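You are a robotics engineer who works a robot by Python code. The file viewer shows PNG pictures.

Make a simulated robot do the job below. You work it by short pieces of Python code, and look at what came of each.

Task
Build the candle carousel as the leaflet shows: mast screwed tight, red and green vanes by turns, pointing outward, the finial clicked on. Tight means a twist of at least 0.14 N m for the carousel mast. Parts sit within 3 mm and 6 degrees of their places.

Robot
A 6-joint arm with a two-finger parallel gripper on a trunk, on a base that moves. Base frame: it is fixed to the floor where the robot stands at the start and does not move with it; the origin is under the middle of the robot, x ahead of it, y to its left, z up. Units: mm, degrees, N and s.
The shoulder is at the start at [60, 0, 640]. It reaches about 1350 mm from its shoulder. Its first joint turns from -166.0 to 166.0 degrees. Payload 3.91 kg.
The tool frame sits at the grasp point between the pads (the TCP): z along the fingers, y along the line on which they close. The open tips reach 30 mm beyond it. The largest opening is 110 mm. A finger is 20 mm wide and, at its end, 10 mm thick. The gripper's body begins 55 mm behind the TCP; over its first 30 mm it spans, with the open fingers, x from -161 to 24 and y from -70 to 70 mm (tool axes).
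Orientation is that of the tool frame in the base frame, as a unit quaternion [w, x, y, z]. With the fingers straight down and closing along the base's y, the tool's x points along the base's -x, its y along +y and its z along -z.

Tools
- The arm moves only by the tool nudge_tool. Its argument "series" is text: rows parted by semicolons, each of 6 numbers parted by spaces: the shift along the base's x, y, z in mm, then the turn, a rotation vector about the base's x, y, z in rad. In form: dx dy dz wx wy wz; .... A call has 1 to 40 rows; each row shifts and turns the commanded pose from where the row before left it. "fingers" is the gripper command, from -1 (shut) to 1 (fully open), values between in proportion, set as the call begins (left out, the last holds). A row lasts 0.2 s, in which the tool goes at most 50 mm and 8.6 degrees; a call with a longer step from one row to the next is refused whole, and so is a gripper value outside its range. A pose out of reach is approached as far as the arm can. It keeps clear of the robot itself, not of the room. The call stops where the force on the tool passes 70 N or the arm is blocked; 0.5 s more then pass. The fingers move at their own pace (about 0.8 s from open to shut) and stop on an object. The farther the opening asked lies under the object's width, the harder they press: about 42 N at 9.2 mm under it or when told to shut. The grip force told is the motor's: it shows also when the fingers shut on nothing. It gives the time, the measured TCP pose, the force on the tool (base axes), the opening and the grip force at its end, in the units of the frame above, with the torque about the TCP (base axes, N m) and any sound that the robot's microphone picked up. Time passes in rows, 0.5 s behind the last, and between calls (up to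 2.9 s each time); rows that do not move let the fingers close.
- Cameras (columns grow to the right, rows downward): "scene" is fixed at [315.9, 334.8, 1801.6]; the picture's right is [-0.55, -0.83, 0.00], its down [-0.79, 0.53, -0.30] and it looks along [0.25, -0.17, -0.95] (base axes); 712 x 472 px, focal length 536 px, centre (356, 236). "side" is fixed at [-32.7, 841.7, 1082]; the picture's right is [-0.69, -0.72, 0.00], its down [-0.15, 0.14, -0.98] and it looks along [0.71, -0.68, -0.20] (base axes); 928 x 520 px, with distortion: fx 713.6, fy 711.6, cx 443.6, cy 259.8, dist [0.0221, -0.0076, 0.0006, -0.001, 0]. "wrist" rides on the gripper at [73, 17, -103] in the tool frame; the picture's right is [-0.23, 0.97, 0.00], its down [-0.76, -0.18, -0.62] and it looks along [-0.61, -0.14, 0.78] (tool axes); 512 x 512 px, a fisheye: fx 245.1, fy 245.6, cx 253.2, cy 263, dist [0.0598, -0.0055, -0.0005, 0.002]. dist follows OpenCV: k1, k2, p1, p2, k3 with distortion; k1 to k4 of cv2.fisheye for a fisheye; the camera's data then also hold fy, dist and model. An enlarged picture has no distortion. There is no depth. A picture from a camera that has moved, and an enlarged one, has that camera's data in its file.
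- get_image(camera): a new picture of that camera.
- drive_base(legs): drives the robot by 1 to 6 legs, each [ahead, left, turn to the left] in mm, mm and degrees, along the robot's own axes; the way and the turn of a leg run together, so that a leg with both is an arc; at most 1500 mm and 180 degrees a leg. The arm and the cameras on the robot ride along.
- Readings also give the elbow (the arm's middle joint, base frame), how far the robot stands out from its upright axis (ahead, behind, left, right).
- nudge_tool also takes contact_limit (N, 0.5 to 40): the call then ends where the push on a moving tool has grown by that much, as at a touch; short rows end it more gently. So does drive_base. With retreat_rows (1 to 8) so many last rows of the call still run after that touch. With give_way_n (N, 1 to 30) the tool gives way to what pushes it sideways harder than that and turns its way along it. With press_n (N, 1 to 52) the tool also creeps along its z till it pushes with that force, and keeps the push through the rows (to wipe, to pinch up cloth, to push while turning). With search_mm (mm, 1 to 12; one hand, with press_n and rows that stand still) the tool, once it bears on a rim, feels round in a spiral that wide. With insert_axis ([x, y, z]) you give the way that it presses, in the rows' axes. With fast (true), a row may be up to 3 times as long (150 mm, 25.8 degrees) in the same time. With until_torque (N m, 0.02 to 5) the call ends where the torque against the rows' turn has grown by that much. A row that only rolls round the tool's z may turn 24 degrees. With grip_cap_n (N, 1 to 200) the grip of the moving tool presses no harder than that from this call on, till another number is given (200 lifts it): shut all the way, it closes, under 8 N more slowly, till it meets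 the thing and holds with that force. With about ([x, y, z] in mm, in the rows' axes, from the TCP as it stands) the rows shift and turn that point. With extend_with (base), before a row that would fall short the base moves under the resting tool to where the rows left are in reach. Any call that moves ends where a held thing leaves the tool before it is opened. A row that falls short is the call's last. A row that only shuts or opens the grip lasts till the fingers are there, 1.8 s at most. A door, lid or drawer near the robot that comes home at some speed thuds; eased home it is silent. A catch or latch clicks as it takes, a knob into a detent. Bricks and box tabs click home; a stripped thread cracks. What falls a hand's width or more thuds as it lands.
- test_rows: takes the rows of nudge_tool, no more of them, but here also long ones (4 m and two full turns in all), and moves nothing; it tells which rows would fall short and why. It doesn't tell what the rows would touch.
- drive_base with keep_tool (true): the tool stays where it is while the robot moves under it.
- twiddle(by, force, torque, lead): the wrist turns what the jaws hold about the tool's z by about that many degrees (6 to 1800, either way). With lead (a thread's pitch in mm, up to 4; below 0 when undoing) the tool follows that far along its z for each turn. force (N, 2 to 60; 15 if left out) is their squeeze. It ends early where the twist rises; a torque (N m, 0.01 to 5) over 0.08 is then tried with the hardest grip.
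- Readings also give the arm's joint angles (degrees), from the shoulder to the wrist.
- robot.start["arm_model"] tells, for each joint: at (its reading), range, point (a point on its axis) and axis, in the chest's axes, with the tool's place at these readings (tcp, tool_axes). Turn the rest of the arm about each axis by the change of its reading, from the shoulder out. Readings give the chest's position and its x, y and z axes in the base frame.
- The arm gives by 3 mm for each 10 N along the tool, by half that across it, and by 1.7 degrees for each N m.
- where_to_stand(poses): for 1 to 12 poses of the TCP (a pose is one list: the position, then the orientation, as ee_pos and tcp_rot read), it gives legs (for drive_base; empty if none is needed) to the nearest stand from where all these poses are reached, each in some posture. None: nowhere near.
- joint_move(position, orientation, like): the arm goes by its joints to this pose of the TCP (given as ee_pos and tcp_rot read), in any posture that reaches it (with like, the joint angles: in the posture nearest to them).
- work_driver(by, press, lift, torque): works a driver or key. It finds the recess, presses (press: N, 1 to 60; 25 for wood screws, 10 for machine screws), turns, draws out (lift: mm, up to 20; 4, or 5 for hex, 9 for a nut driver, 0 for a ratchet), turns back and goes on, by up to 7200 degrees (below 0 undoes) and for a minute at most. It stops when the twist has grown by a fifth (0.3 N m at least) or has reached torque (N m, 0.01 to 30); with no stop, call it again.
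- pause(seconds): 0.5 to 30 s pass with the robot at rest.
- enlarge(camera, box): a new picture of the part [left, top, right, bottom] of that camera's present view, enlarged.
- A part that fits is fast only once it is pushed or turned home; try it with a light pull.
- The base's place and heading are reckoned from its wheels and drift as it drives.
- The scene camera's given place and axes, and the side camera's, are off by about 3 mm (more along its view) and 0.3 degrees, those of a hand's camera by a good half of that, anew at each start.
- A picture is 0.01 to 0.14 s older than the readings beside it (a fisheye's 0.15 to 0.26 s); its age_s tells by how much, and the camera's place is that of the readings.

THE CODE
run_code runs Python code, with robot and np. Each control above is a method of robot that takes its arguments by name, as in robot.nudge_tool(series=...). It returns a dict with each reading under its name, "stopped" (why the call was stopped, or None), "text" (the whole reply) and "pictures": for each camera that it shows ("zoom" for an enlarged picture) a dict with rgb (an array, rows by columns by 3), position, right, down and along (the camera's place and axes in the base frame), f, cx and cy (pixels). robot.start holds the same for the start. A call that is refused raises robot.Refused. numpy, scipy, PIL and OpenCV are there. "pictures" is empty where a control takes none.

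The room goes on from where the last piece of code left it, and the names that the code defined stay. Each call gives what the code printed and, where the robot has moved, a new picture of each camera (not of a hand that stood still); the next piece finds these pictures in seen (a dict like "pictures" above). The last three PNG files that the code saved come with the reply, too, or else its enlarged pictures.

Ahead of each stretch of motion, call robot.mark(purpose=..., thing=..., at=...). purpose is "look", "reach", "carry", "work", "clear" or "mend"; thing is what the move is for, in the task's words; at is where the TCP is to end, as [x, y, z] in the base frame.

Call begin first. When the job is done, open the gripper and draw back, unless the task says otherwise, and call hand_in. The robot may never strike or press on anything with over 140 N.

Request:
begin()

```text
The code runs in /workdir/runs/start0.
t: 0.0
ee_pos: [308.2, 509.0, 1047.9]
tcp_rot: [0.0, 0.001, 1.0, -0.001]
force: [0.0, 0.9, -0.2]
torque: [0.04, 0.02, 0.02]
width: 109.9
gripper_force: 0.0
joint angles: [-64.2, -3.1, 0.0, 95.9, 0.0, 87.2, 64.2]
elbow: [65.3, 11.0, 1234.2]
robot x, y, heading: [1.0, 1.9, 0.2]
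stands out: [470.0, 305.0, 578.0, 305.0]
chest position: [61.4, 0.8, 639.7]
chest axes: [[1.0, 0.0, -0.0017], [0.0, 1.0, -0.0016], [0.0017, 0.0016, 1.0]]
at 0 s; pictures: scene, wrist, side
```

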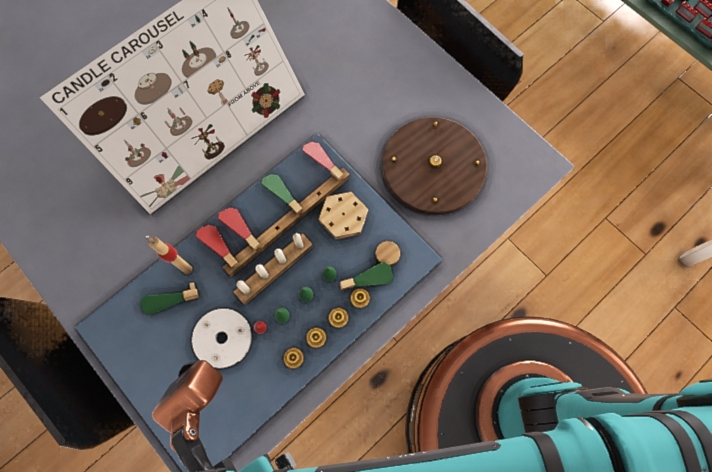

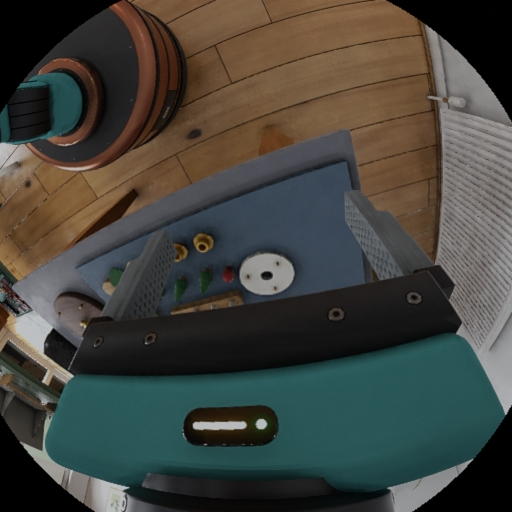

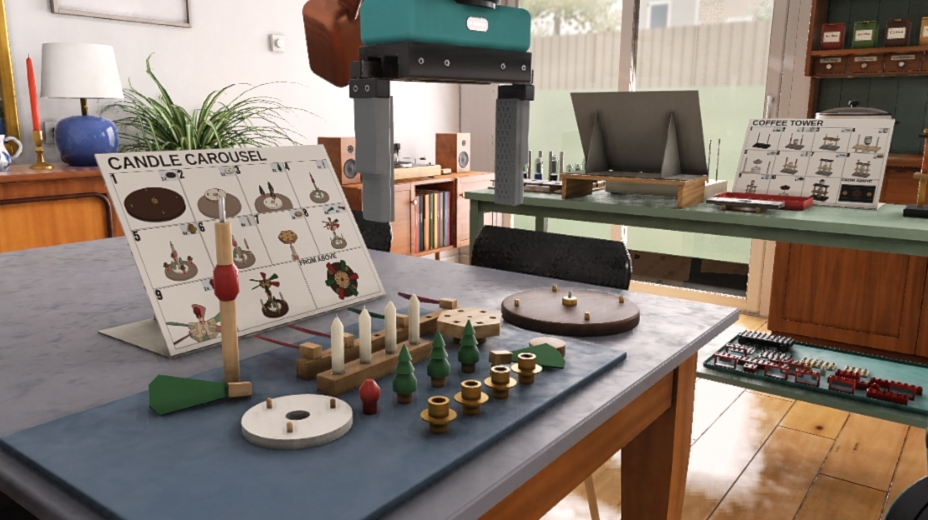

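```python
from PIL import Image
import cv2, json
print(robot.start.keys())
print(robot.start['arm_model'])
for k,v in robot.start['pictures'].items():
    print(k,{a:b for a,b in v.items() if a!='rgb'})
def zoom(cam,box,name=None):
    r=robot.enlarge(camera=cam,box=box)
    p=r['pictures']['zoom']
    if name: Image.fromarray(p['rgb']).save(name)
    return p
z1=zoom('scene',[30,0,310,220],'a.png')
z2=zoom('side',[90,135,400,365],'b.png')
print(z1['rgb'].shape,z2['rgb'].shape,{a:b for a,b in z1.items() if a!='rgb'})
```

```text
dict_keys(['stopped', 'text', 't', 'ee_pos', 'tcp_rot', 'force', 'torque', 'width', 'gripper_force', 'joint angles', 'elbow', 'robot x, y, heading', 'stands out', 'chest position', 'chest axes', 'pictures', 'arm_model'])
{'at': [-64.16, -3.12, 0.0, 95.86, -0.03, 87.21, 64.15], 'range': [[-164.0, 164.0], [-84.0, 118.0], [0.0, 0.0], [2.0, 147.0], [-164.0, 164.0], [-115.0, 115.0], [-172.0, 172.0]], 'point': [[-0.9, -0.8, -149.4], [-1.1, -1.0, 0.6], [-5.7, -10.1, 178.2], [3.9, 10.5, 595.1], [81.0, 169.8, 633.3], [243.1, 504.3, 616.4], [243.2, 504.5, 546.4]], 'axis': [[0.0017, 0.0016, -1.0], [-0.9, 0.4359, -0.0009], [0.0, 0.0, 0.0], [-0.9, 0.4359, -0.0009], [0.4355, 0.8991, -0.0455], [-0.9, 0.4359, -0.0013], [0.0026, 0.0023, -1.0]], 'slides': [False, False, False, False, False, False, False], 'tcp': [243.6, 504.8, 411.4], 'tool_axes': [[-1.0, -0.0001, -0.0026], [-0.0001, 1.0, 0.0023], [0.0026, 0.0023, -1.0]]}
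scene {'position': array([ 315.9,  334.8, 1801.6]), 'right': array([-0.5531, -0.8331,  0.    ]), 'down': array([-0.7939,  0.5271, -0.303 ]), 'along': array([ 0.2525, -0.1676, -0.953 ]), 'f': 535.7, 'cx': 356.0, 'cy': 236.0, 'age_s': 0.111}
wrist {'position': array([ 235.3,  525.4, 1150.6]), 'right': array([ 0.2266,  0.974 , -0.0014]), 'down': array([ 0.7624, -0.1765,  0.6226]), 'along': array([ 0.6061, -0.1421, -0.7826]), 'f': 245.1, 'cx': 253.2, 'cy': 263.0, 'fy': 245.6, 'dist': array([ 0.0598, -0.0055, -0.0005,  0.002 ]), 'model': 'fisheye', 'age_s': 0.244}
side {'position': array([ -32.7,  841.7, 1082. ]), 'right': array([-0.6912, -0.7227,  0.    ]), 'down': array([-0.1476,  0.1412, -0.9789]), 'along': array([ 0.7075, -0.6766, -0.2042]), 'f': 713.6, 'cx': 443.6, 'cy': 259.8, 'fy': 711.6, 'dist': array([ 0.0221, -0.0076,  0.0006, -0.001 ,  0.    ]), 'model': 'radial', 'age_s': 0.104}
(472, 712, 3) (518, 928, 3) {'position': array([ 315.9,  334.8, 1801.6]), 'right': array([-0.5531, -0.8331,  0.    ]), 'down': array([-0.7939,  0.5271, -0.303 ]), 'along': array([ 0.2525, -0.1676, -0.953 ]), 'f': 1149.3, 'cx': 755.1, 'cy': 506.3, 'age_s': 0.111}
at 0 s; pictures: a.png, b.png
```

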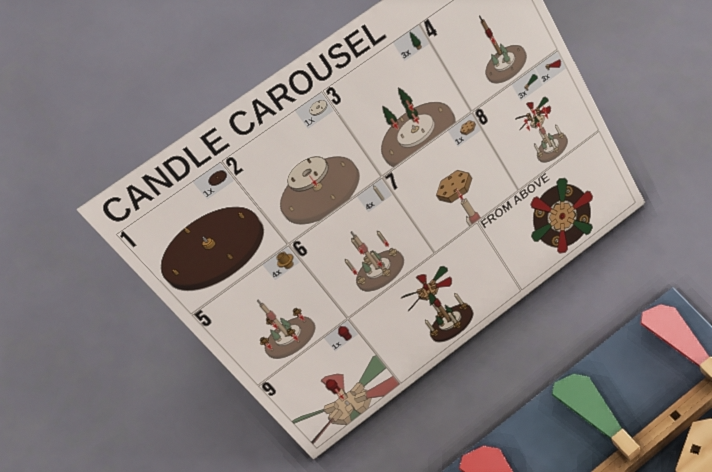

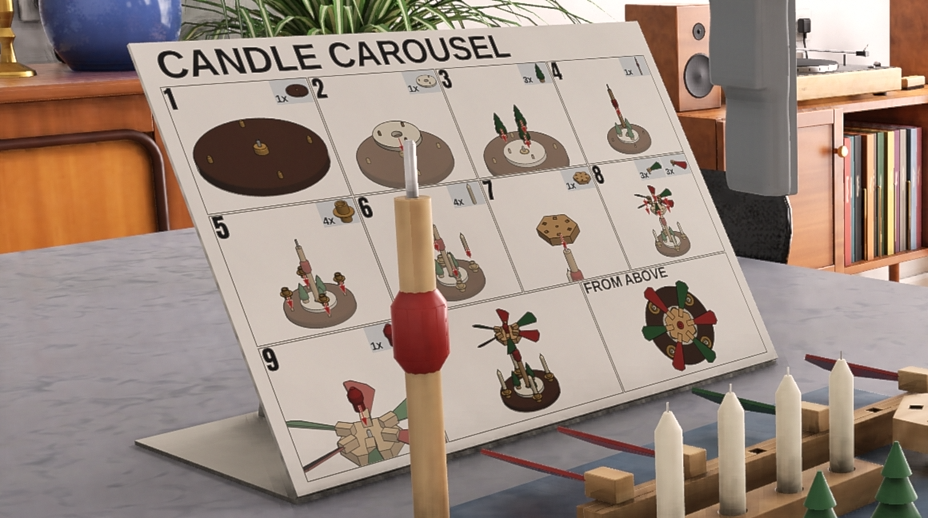

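```python
def montage(ims,cols,name,scale=1):
    h=max(i.shape[0] for i in ims); w=max(i.shape[1] for i in ims)
    rows=(len(ims)+cols-1)//cols
    M=np.zeros((rows*h,cols*w,3),np.uint8)
    for n,i in enumerate(ims):
        M[(n//cols)*h:(n//cols)*h+i.shape[0],(n%cols)*w:(n%cols)*w+i.shape[1]]=i
    if scale!=1: M=cv2.resize(M,None,fx=scale,fy=scale,interpolation=cv2.INTER_CUBIC)
    Image.fromarray(M).save(name)
a=zoom('side',[100,150,240,230])['rgb'];b=zoom('side',[230,150,370,230])['rgb']
c=zoom('side',[130,210,270,290])['rgb'];d=zoom('side',[250,200,390,280])['rgb']
e=zoom('side',[150,275,290,355])['rgb'];f=zoom('side',[245,245,385,325])['rgb']
montage([a,b],1,'a.png');montage([c,d],1,'b.png');montage([e,f],1,'c.png')
```

```text
at 0 s; pictures: a.png, b.png, c.png
```

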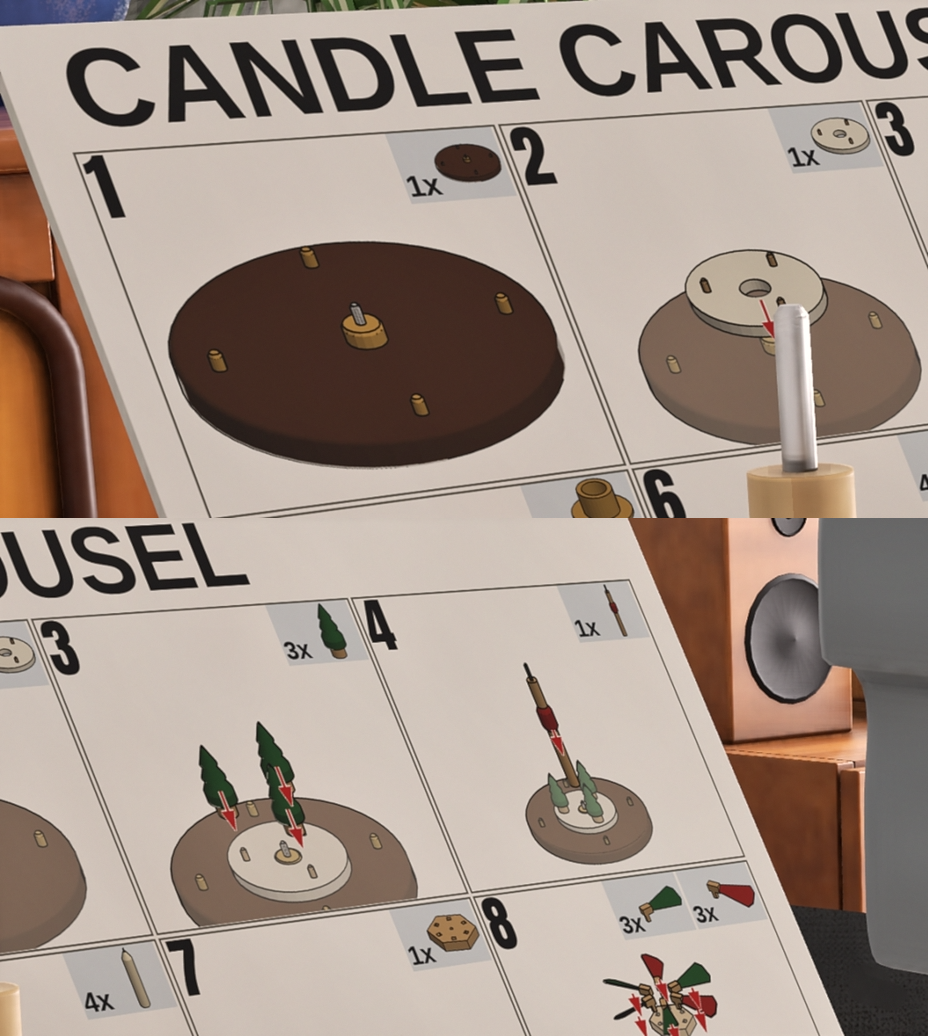

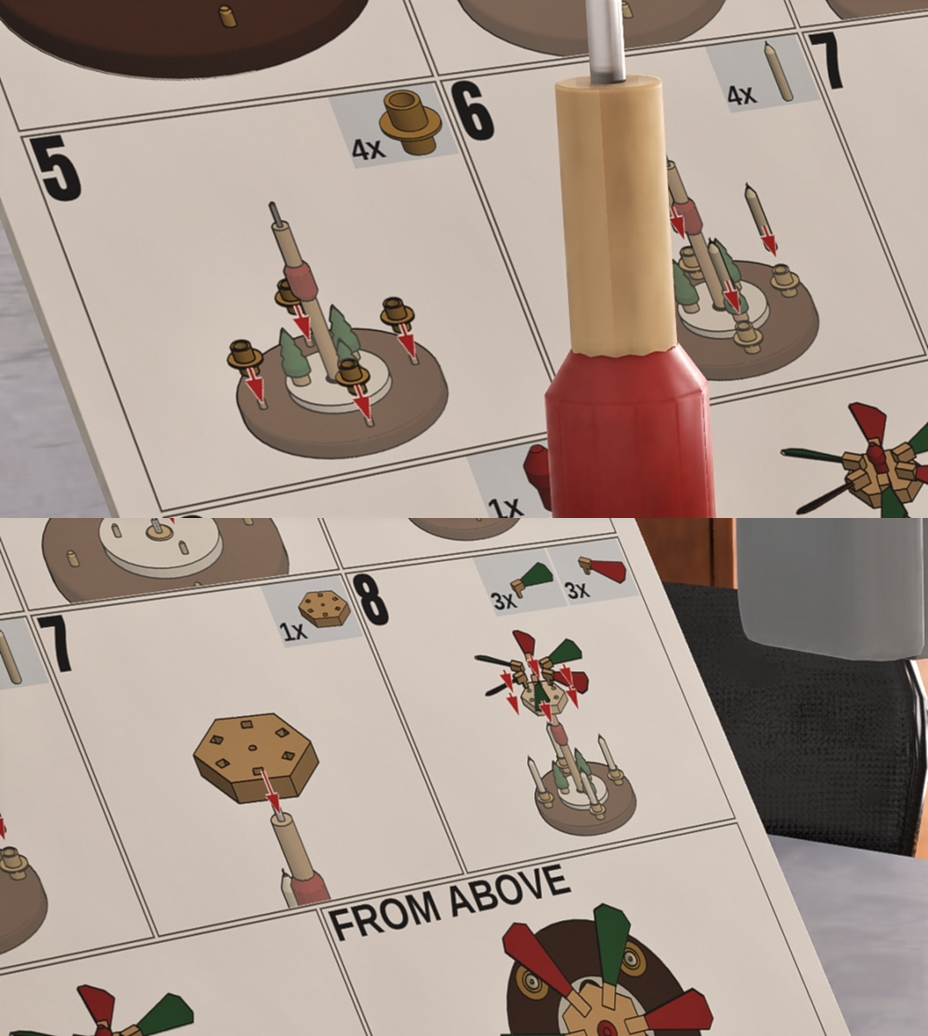

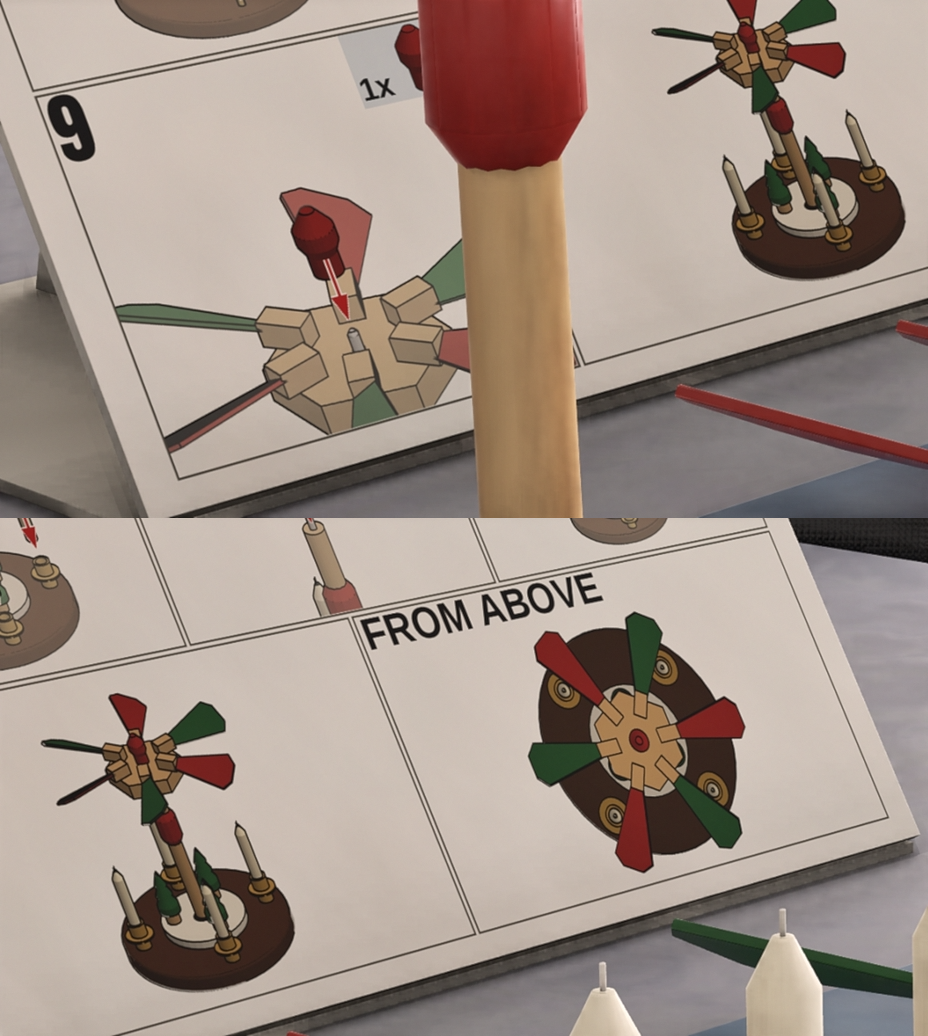

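```python
a=zoom('scene',[130,200,310,380],'a.png');b=zoom('scene',[250,120,500,290],'b.png')
c=zoom('scene',[250,220,420,380],'c.png')
```

```text
at 0 s; pictures: a.png, b.png, c.png
```

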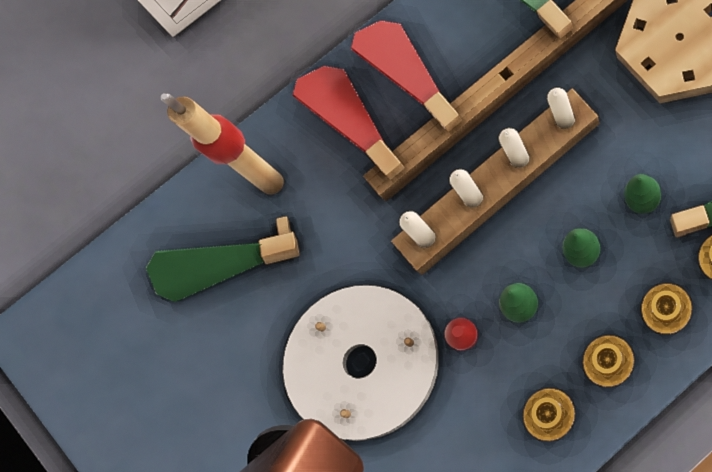

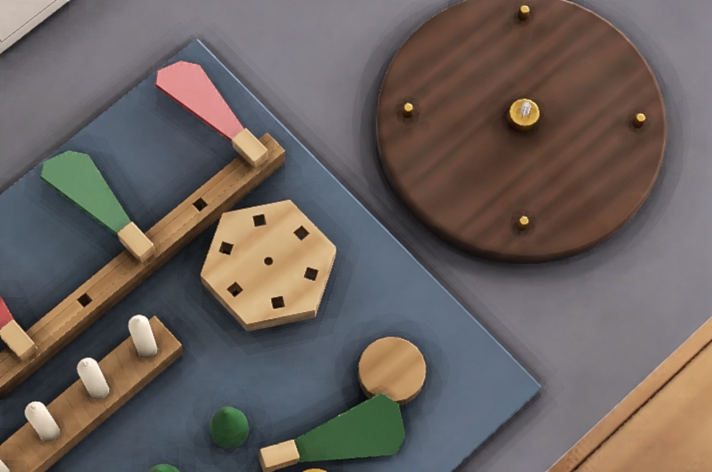

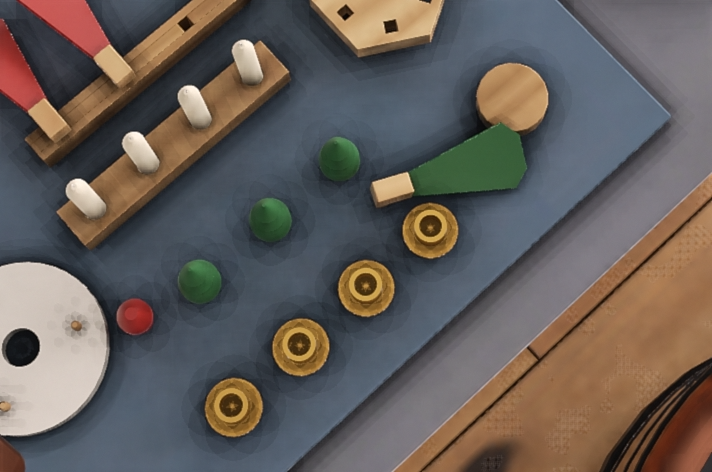

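```python
a=zoom('side',[130,330,400,470],'a.png');b=zoom('side',[340,280,580,440],'b.png')
c=zoom('side',[480,260,660,380],'c.png')
```

```text
at 0 s; pictures: a.png, b.png, c.png
```

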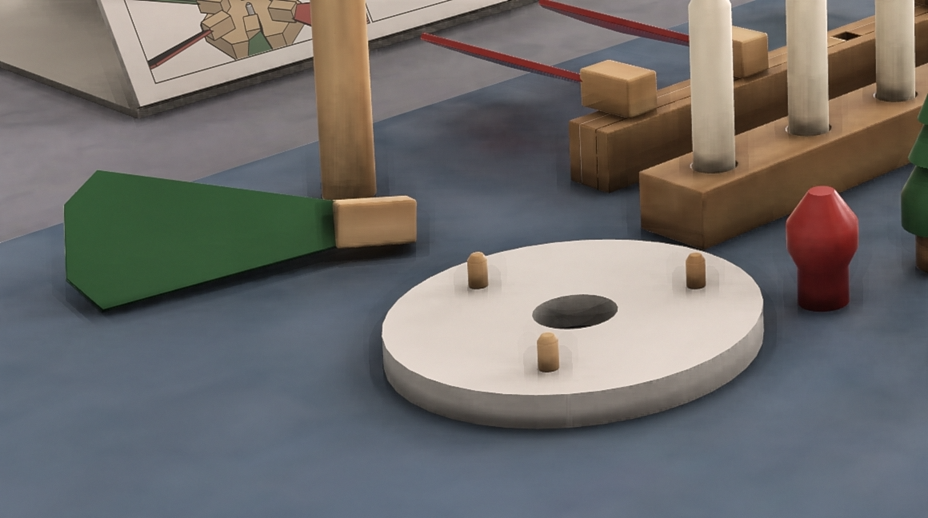

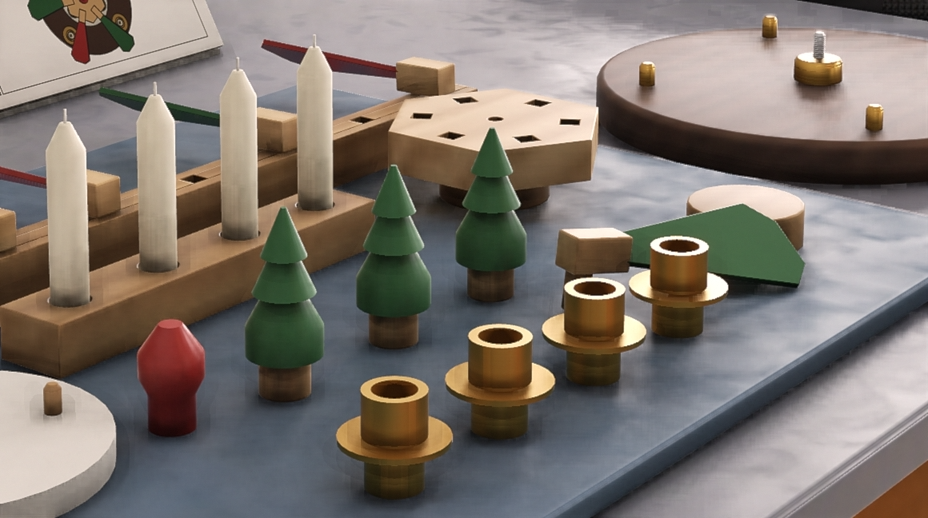

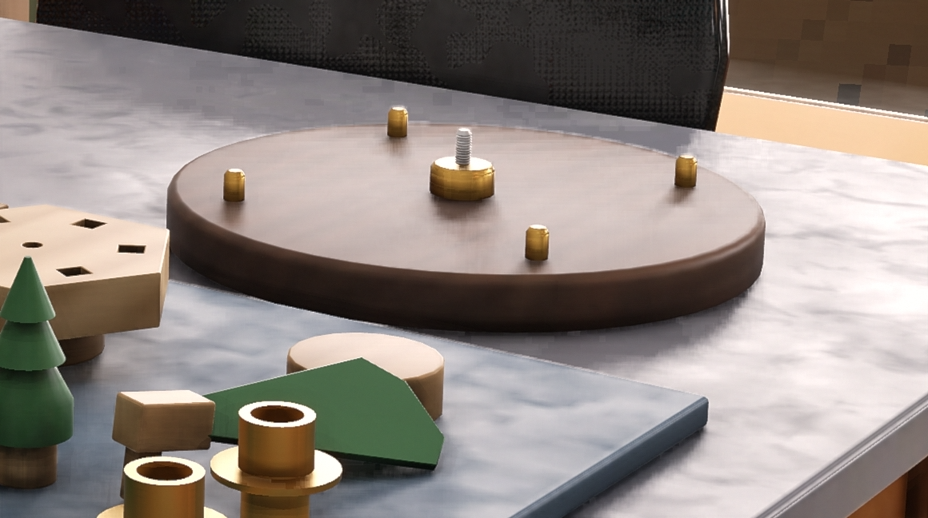

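```python
from scipy.spatial.transform import Rotation as Rot
from scipy.optimize import least_squares
np.set_printoptions(precision=2,suppress=True,linewidth=150)
def camR(c):
    R=np.array([c['right'],c['down'],c['along']],float)
    U,S,Vt=np.linalg.svd(R); return U@Vt
def proj(P,c):
    P=np.atleast_2d(np.array(P,float)); q=(P-c['position'])@camR(c).T
    m=c.get('model'); fy=c.get('fy',c['f'])
    if m=='fisheye':
        r=np.hypot(q[:,0],q[:,1]); th=np.arctan2(r,q[:,2]); k=c['dist']
        td=th*(1+k[0]*th**2+k[1]*th**4+k[2]*th**6+k[3]*th**8)
        x=q[:,0]/r*td;y=q[:,1]/r*td
    else:
        x=q[:,0]/q[:,2];y=q[:,1]/q[:,2]
        if m=='radial':
            k1,k2,p1,p2,k3=c['dist'];r2=x*x+y*y;s=1+k1*r2+k2*r2**2+k3*r2**3
            x,y=x*s+2*p1*x*y+p2*(r2+2*x*x),y*s+p1*(r2+2*y*y)+2*p2*x*y
    return np.c_[c['f']*x+c['cx'],fy*y+c['cy']]
def ray(uv,c):
    m=c.get('model'); fy=c.get('fy',c['f'])
    x=(uv[0]-c['cx'])/c['f'];y=(uv[1]-c['cy'])/fy
    if m=='fisheye':
        td=np.hypot(x,y);th=td;k=c['dist']
        for _ in range(20): th=td/(1+k[0]*th**2+k[1]*th**4+k[2]*th**6+k[3]*th**8)
        d=np.array([x/td*np.sin(th),y/td*np.sin(th),np.cos(th)])
    else:
        if m=='radial':
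            x0,y0=x,y;k1,k2,p1,p2,k3=c['dist']
            for _ in range(20):
                r2=x*x+y*y;s=1+k1*r2+k2*r2**2+k3*r2**3
                x,y=(x0-2*p1*x*y-p2*(r2+2*x*x))/s,(y0-p1*(r2+2*y*y)-2*p2*x*y)/s
        d=np.array([x,y,1.])
    d=camR(c).T@d; return d/np.linalg.norm(d)
def onz(uv,c,z):
    d=ray(uv,c);return c['position']+d*(z-c['position'][2])/d[2]
def tri(obs):
    A=np.zeros((3,3));b=np.zeros(3)
    for uv,c in obs:
        d=ray(uv,c);M=np.eye(3)-np.outer(d,d);A+=M;b+=M@c['position']
    P=np.linalg.solve(A,b)
    return P,[round(float(np.linalg.norm(np.cross(P-c['position'],ray(uv,c)))),2) for uv,c in obs]
def grid(p,name,step=50,scale=1,pts=None):
    im=p['rgb'].copy()
    if scale!=1: im=cv2.resize(im,None,fx=scale,fy=scale,interpolation=cv2.INTER_CUBIC)
    h,w=p['rgb'].shape[:2]
    for x in range(0,w,step):
        for y in range(0,h,step):
            cv2.drawMarker(im,(int(x*scale),int(y*scale)),(0,255,255),cv2.MARKER_CROSS,4,1)
        if x%(2*step)==0: cv2.putText(im,str(x),(int(x*scale)+2,12),0,0.4,(255,255,0),1)
    for y in range(0,h,2*step): cv2.putText(im,str(y),(2,int(y*scale)+12),0,0.4,(255,255,0),1)
    if pts is not None:
        for u in proj(pts,p): cv2.circle(im,(int(round((u[0])*scale*16)),int(round((u[1])*scale*16))),24,(255,0,255),-1,cv2.LINE_AA,4)
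    if name: Image.fromarray(im).save(name)
    return im
Z={}
Z['s_base']=zoom('scene',[360,110,510,215]);grid(Z['s_base'],'a.png',scale=1.5)
Z['d_base']=zoom('side',[495,270,650,355]);grid(Z['d_base'],'b.png')
Z['s_v2']=zoom('scene',[305,225,425,305]);grid(Z['s_v2'],'c.png',scale=1.5)
for k in Z: print(k,Z[k]['rgb'].shape,Z[k]['f'],Z[k]['cx'],Z[k]['cy'],Z[k]['along'])
```

```text
s_base (472, 712, 3) 2408.0 0.9 566.4 [ 0.25 -0.17 -0.95]
d_base (518, 928, 3) 4277.4 -307.9 -57.2 [ 0.71 -0.68 -0.2 ]
s_v2 (472, 712, 3) 3160.5 302.9 64.9 [ 0.25 -0.17 -0.95]
at 0 s; pictures: a.png, b.png, c.png
```

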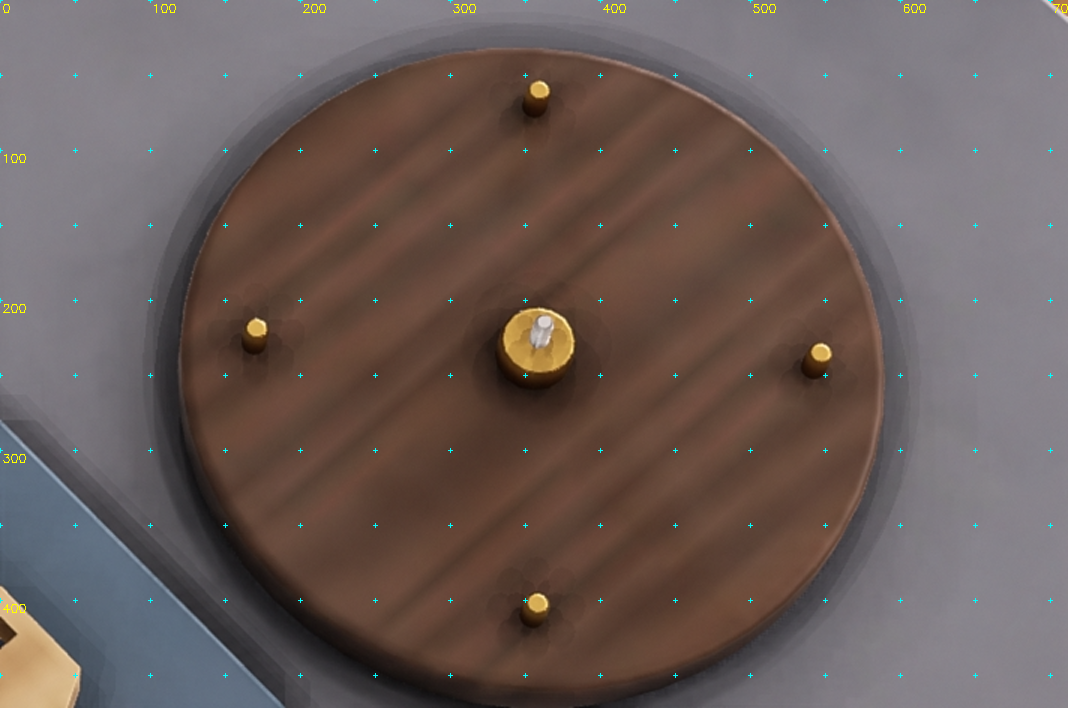

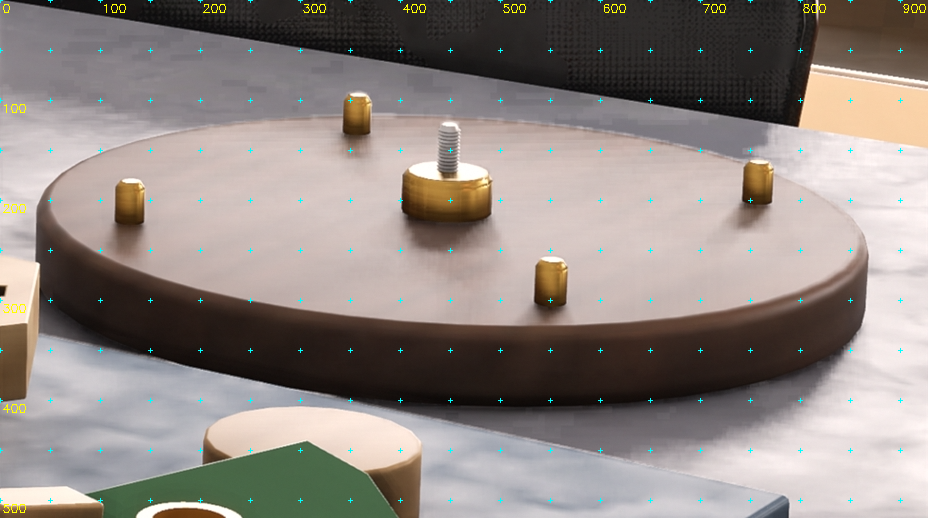

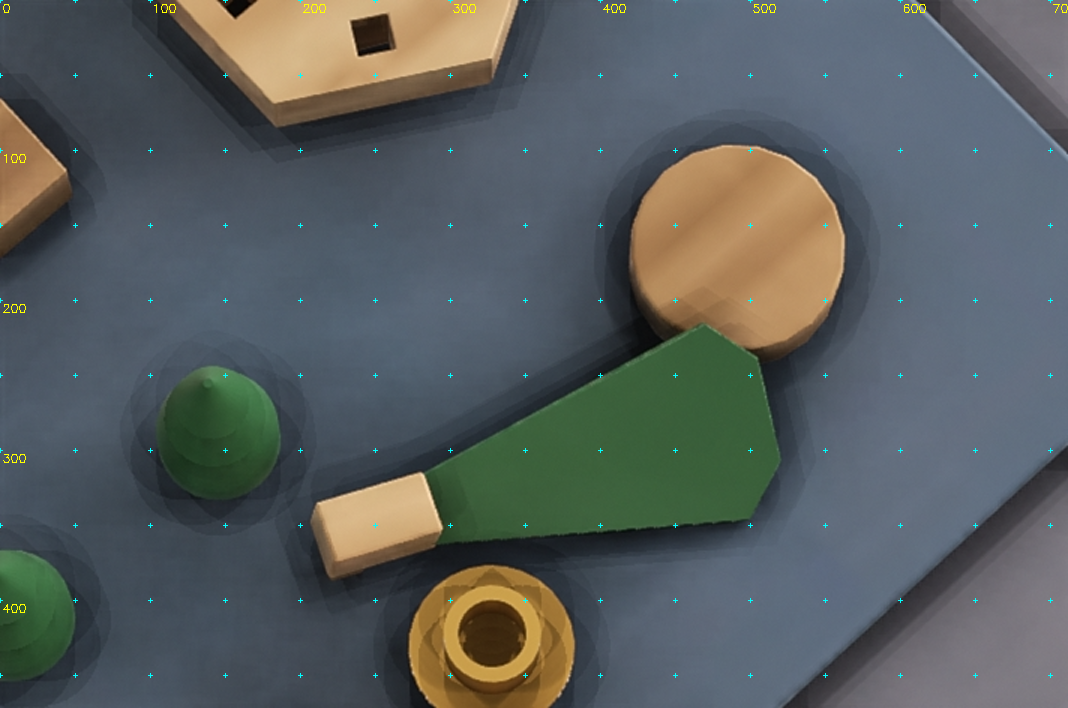

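```python
def scl(p,s):
    q=dict(p);q['rgb']=cv2.resize(p['rgb'],None,fx=s,fy=s,interpolation=cv2.INTER_CUBIC)
    q['f']=p['f']*s;q['cx']=(p['cx']+.5)*s-.5;q['cy']=(p['cy']+.5)*s-.5
    if 'fy' in p:q['fy']=p['fy']*s
    return q
for k in ['s_base','s_v2']: Z[k]=scl(Z[k],1.5)
sb=[(257,328),(540,90),(821,353),(538,603),(544,322)]
db=[(130,183),(358,96),(758,163),(551,261),(449,125)]
for a,b in zip(sb,db): print(tri([(a,Z['s_base']),(b,Z['d_base'])]))
Z['s_disc']=scl(zoom('scene',[170,295,290,375]),1.5);grid(Z['s_disc'],'a.png',100)
Z['d_disc']=zoom('side',[235,370,390,456]);grid(Z['d_disc'],'b.png',100)
Z['s_v1']=scl(zoom('scene',[120,230,250,320]),1.5);grid(Z['s_v1'],'c.png',100)
```

```text
(array([681.92,  -2.86, 787.23]), [0.02, 0.02])
(array([ 700.33, -124.7 ,  787.03]), [0.14, 0.14])
(array([ 578.94, -143.01,  786.82]), [0.02, 0.02])
(array([560.38, -21.25, 787.3 ]), [0.16, 0.16])
(array([630.31, -72.65, 800.36]), [0.11, 0.11])
at 0 s; pictures: a.png, b.png, c.png
```

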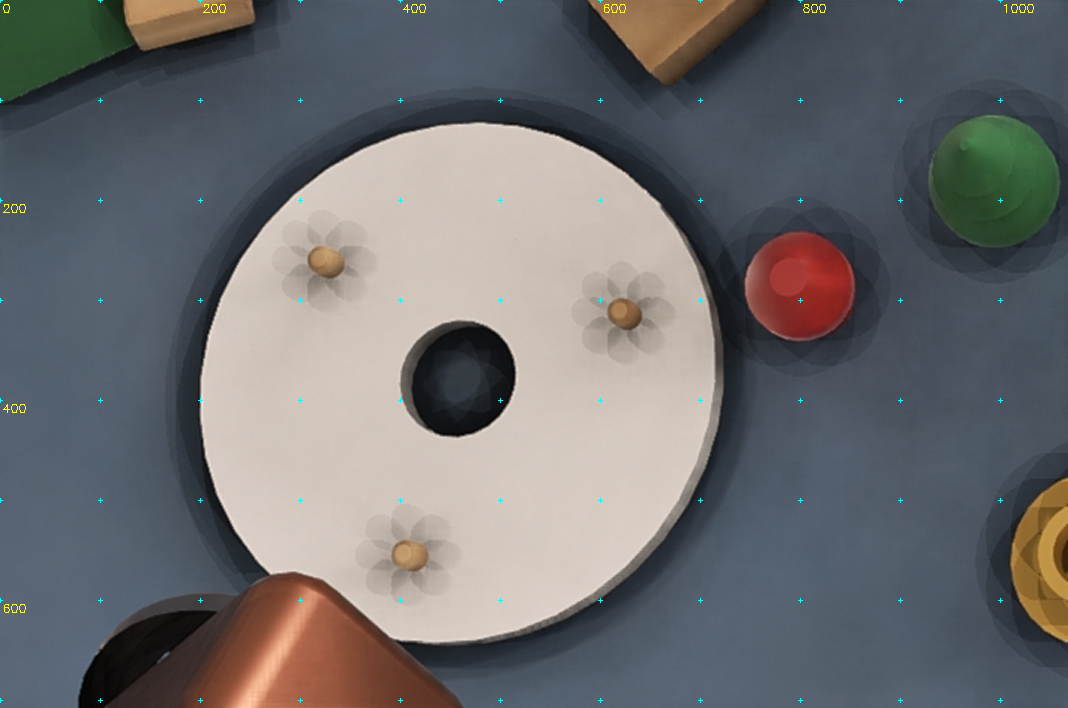

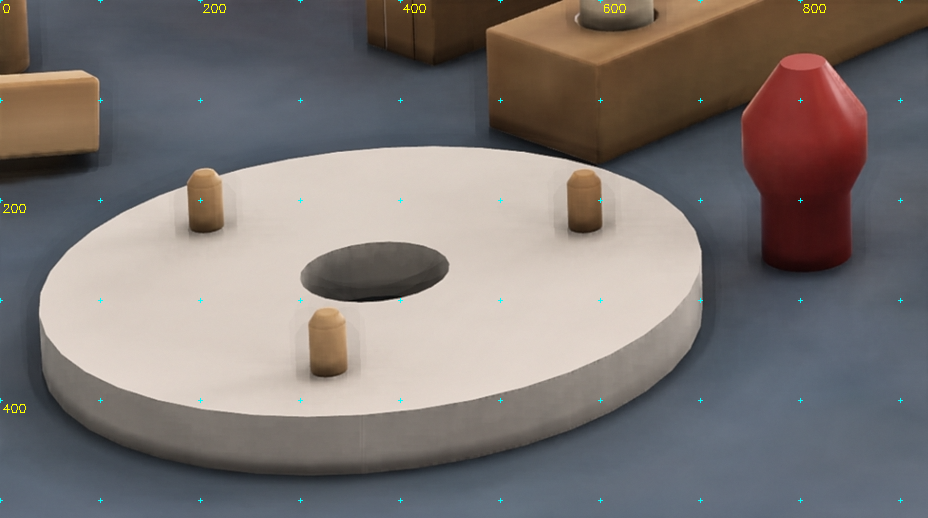

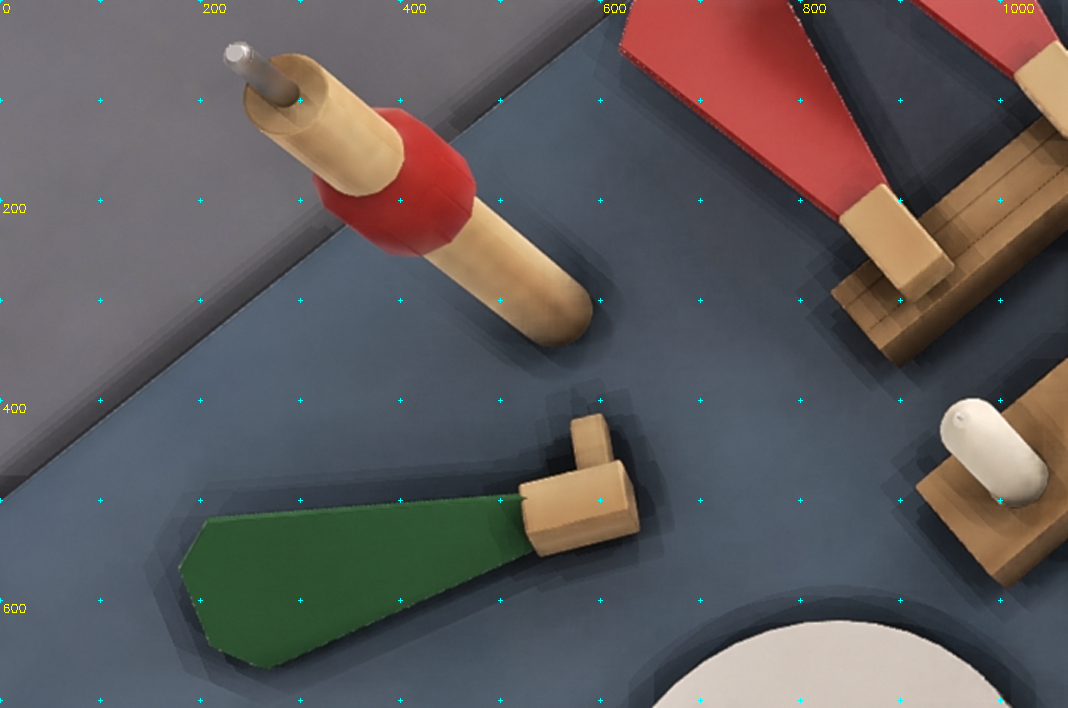

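```python
def T(name,*obs):
    P,r=tri([(uv,Z[k]) for k,uv in obs]);print(name,P,r);return P
dp=[T('discpeg',('s_disc',a),('d_disc',b)) for a,b in [((320,259),(205,172)),((620,311),(584,173)),((404,553),(327,312))]]
print(np.mean(dp,0))
T('disc hole top',('s_disc',(458,378)),('d_disc',(375,271)))
T('finial top',('s_disc',(788,277)),('d_disc',(803,62)))
Z['d_v1']=zoom('side',[135,345,290,431]);grid(Z['d_v1'],'a.png',100)
Z['d_mast']=zoom('side',[120,180,330,310]);grid(Z['d_mast'],'b.png',100)
Z['d_tree']=zoom('side',[380,315,570,440]);grid(Z['d_tree'],'c.png',100)
```

```text
discpeg [595.87 489.73 788.87] [0.72, 0.72]
discpeg [551.06 441.97 788.44] [0.7, 0.7]
discpeg [532.32 504.77 788.62] [0.81, 0.81]
[559.75 478.83 788.64]
disc hole top [560.03 478.88 778.76] [0.66, 0.66]
finial top [533.94 407.27 804.32] [0.49, 0.49]
at 0 s; pictures: a.png, b.png, c.png
```

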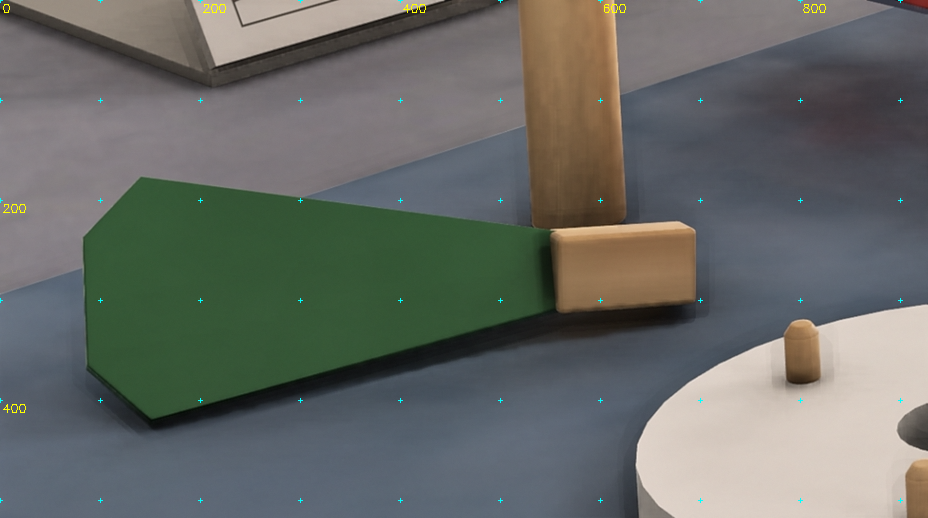

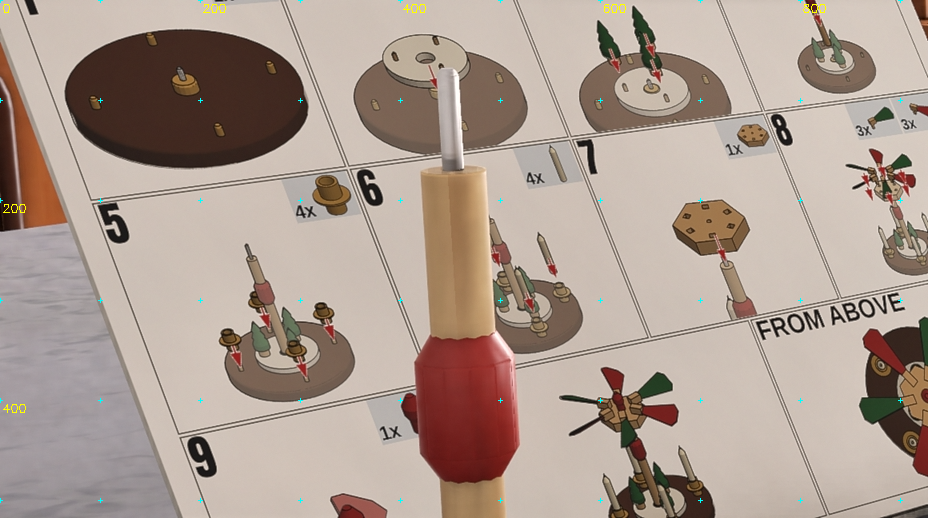

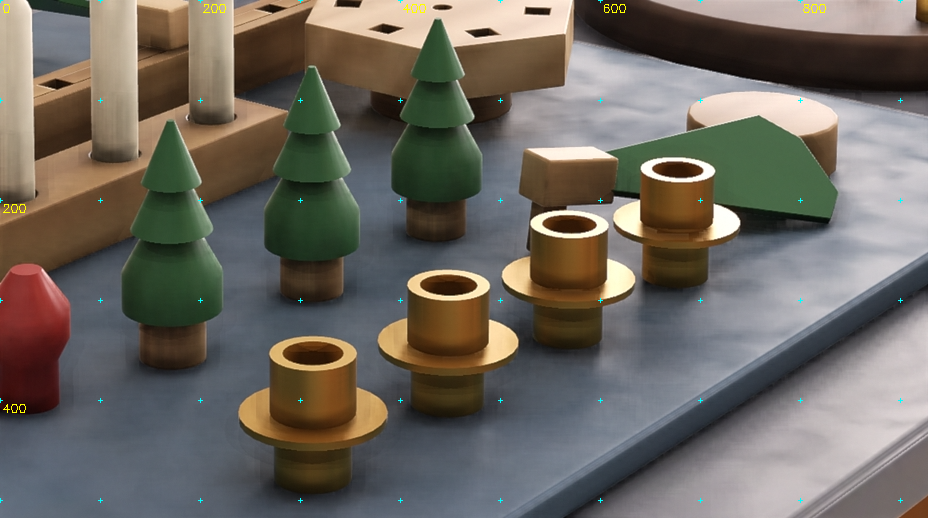

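```python
Z['s_tree']=scl(zoom('scene',[255,260,385,375]),1.5);grid(Z['s_tree'],'a.png',100)
Z['s_cand']=scl(zoom('scene',[195,215,330,305]),1.5);grid(Z['s_cand'],'b.png',100)
Z['d_cand']=zoom('side',[275,285,470,395]);grid(Z['d_cand'],'c.png',100)
```

```text
at 0 s; pictures: a.png, b.png, c.png
```

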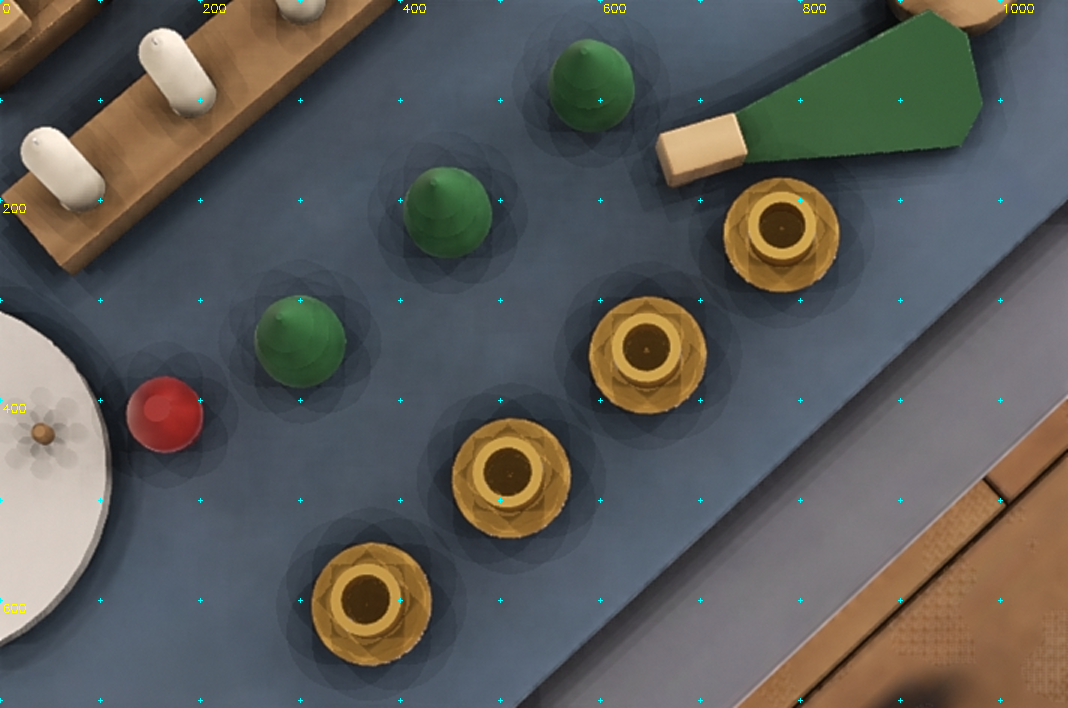

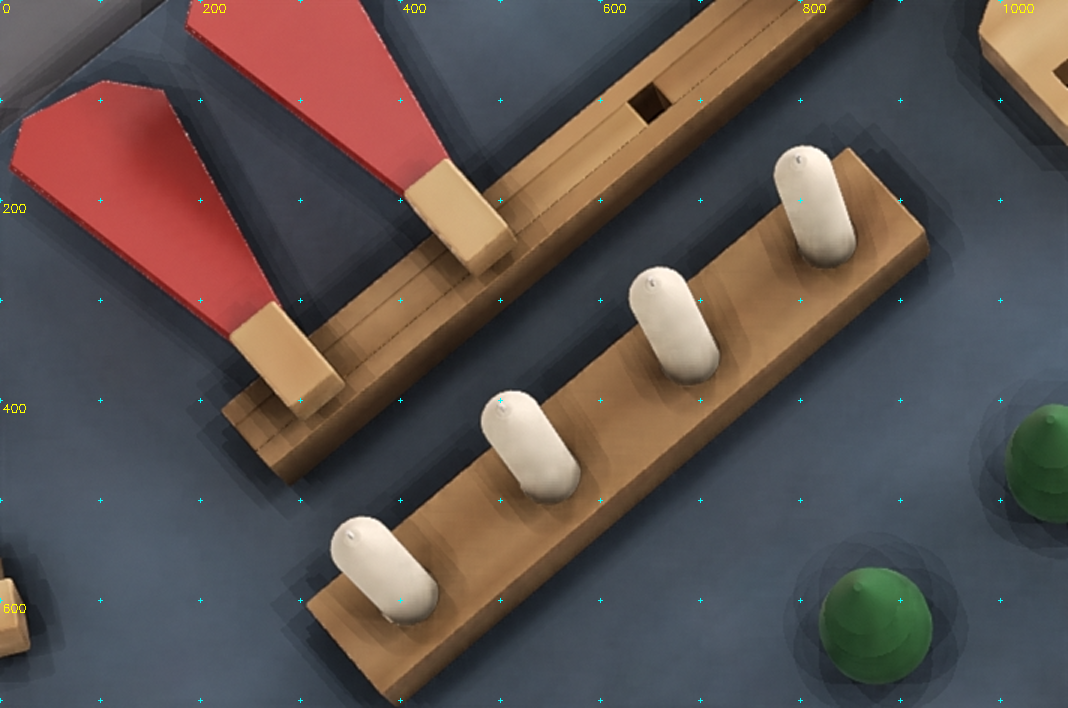

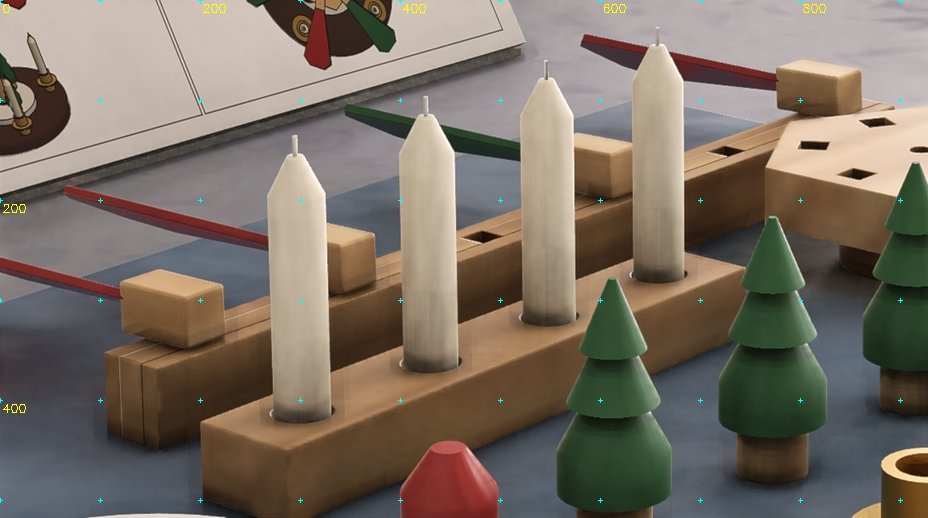

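```python
Z['s_hub']=scl(zoom('scene',[255,135,390,245]),1.5);grid(Z['s_hub'],'a.png',100)
Z['d_hub']=zoom('side',[375,280,530,366]);grid(Z['d_hub'],'b.png',100)
Z['s_rack']=scl(zoom('scene',[185,195,305,280]),1.5);grid(Z['s_rack'],'c.png',100)
```

```text
at 0 s; pictures: a.png, b.png, c.png
```

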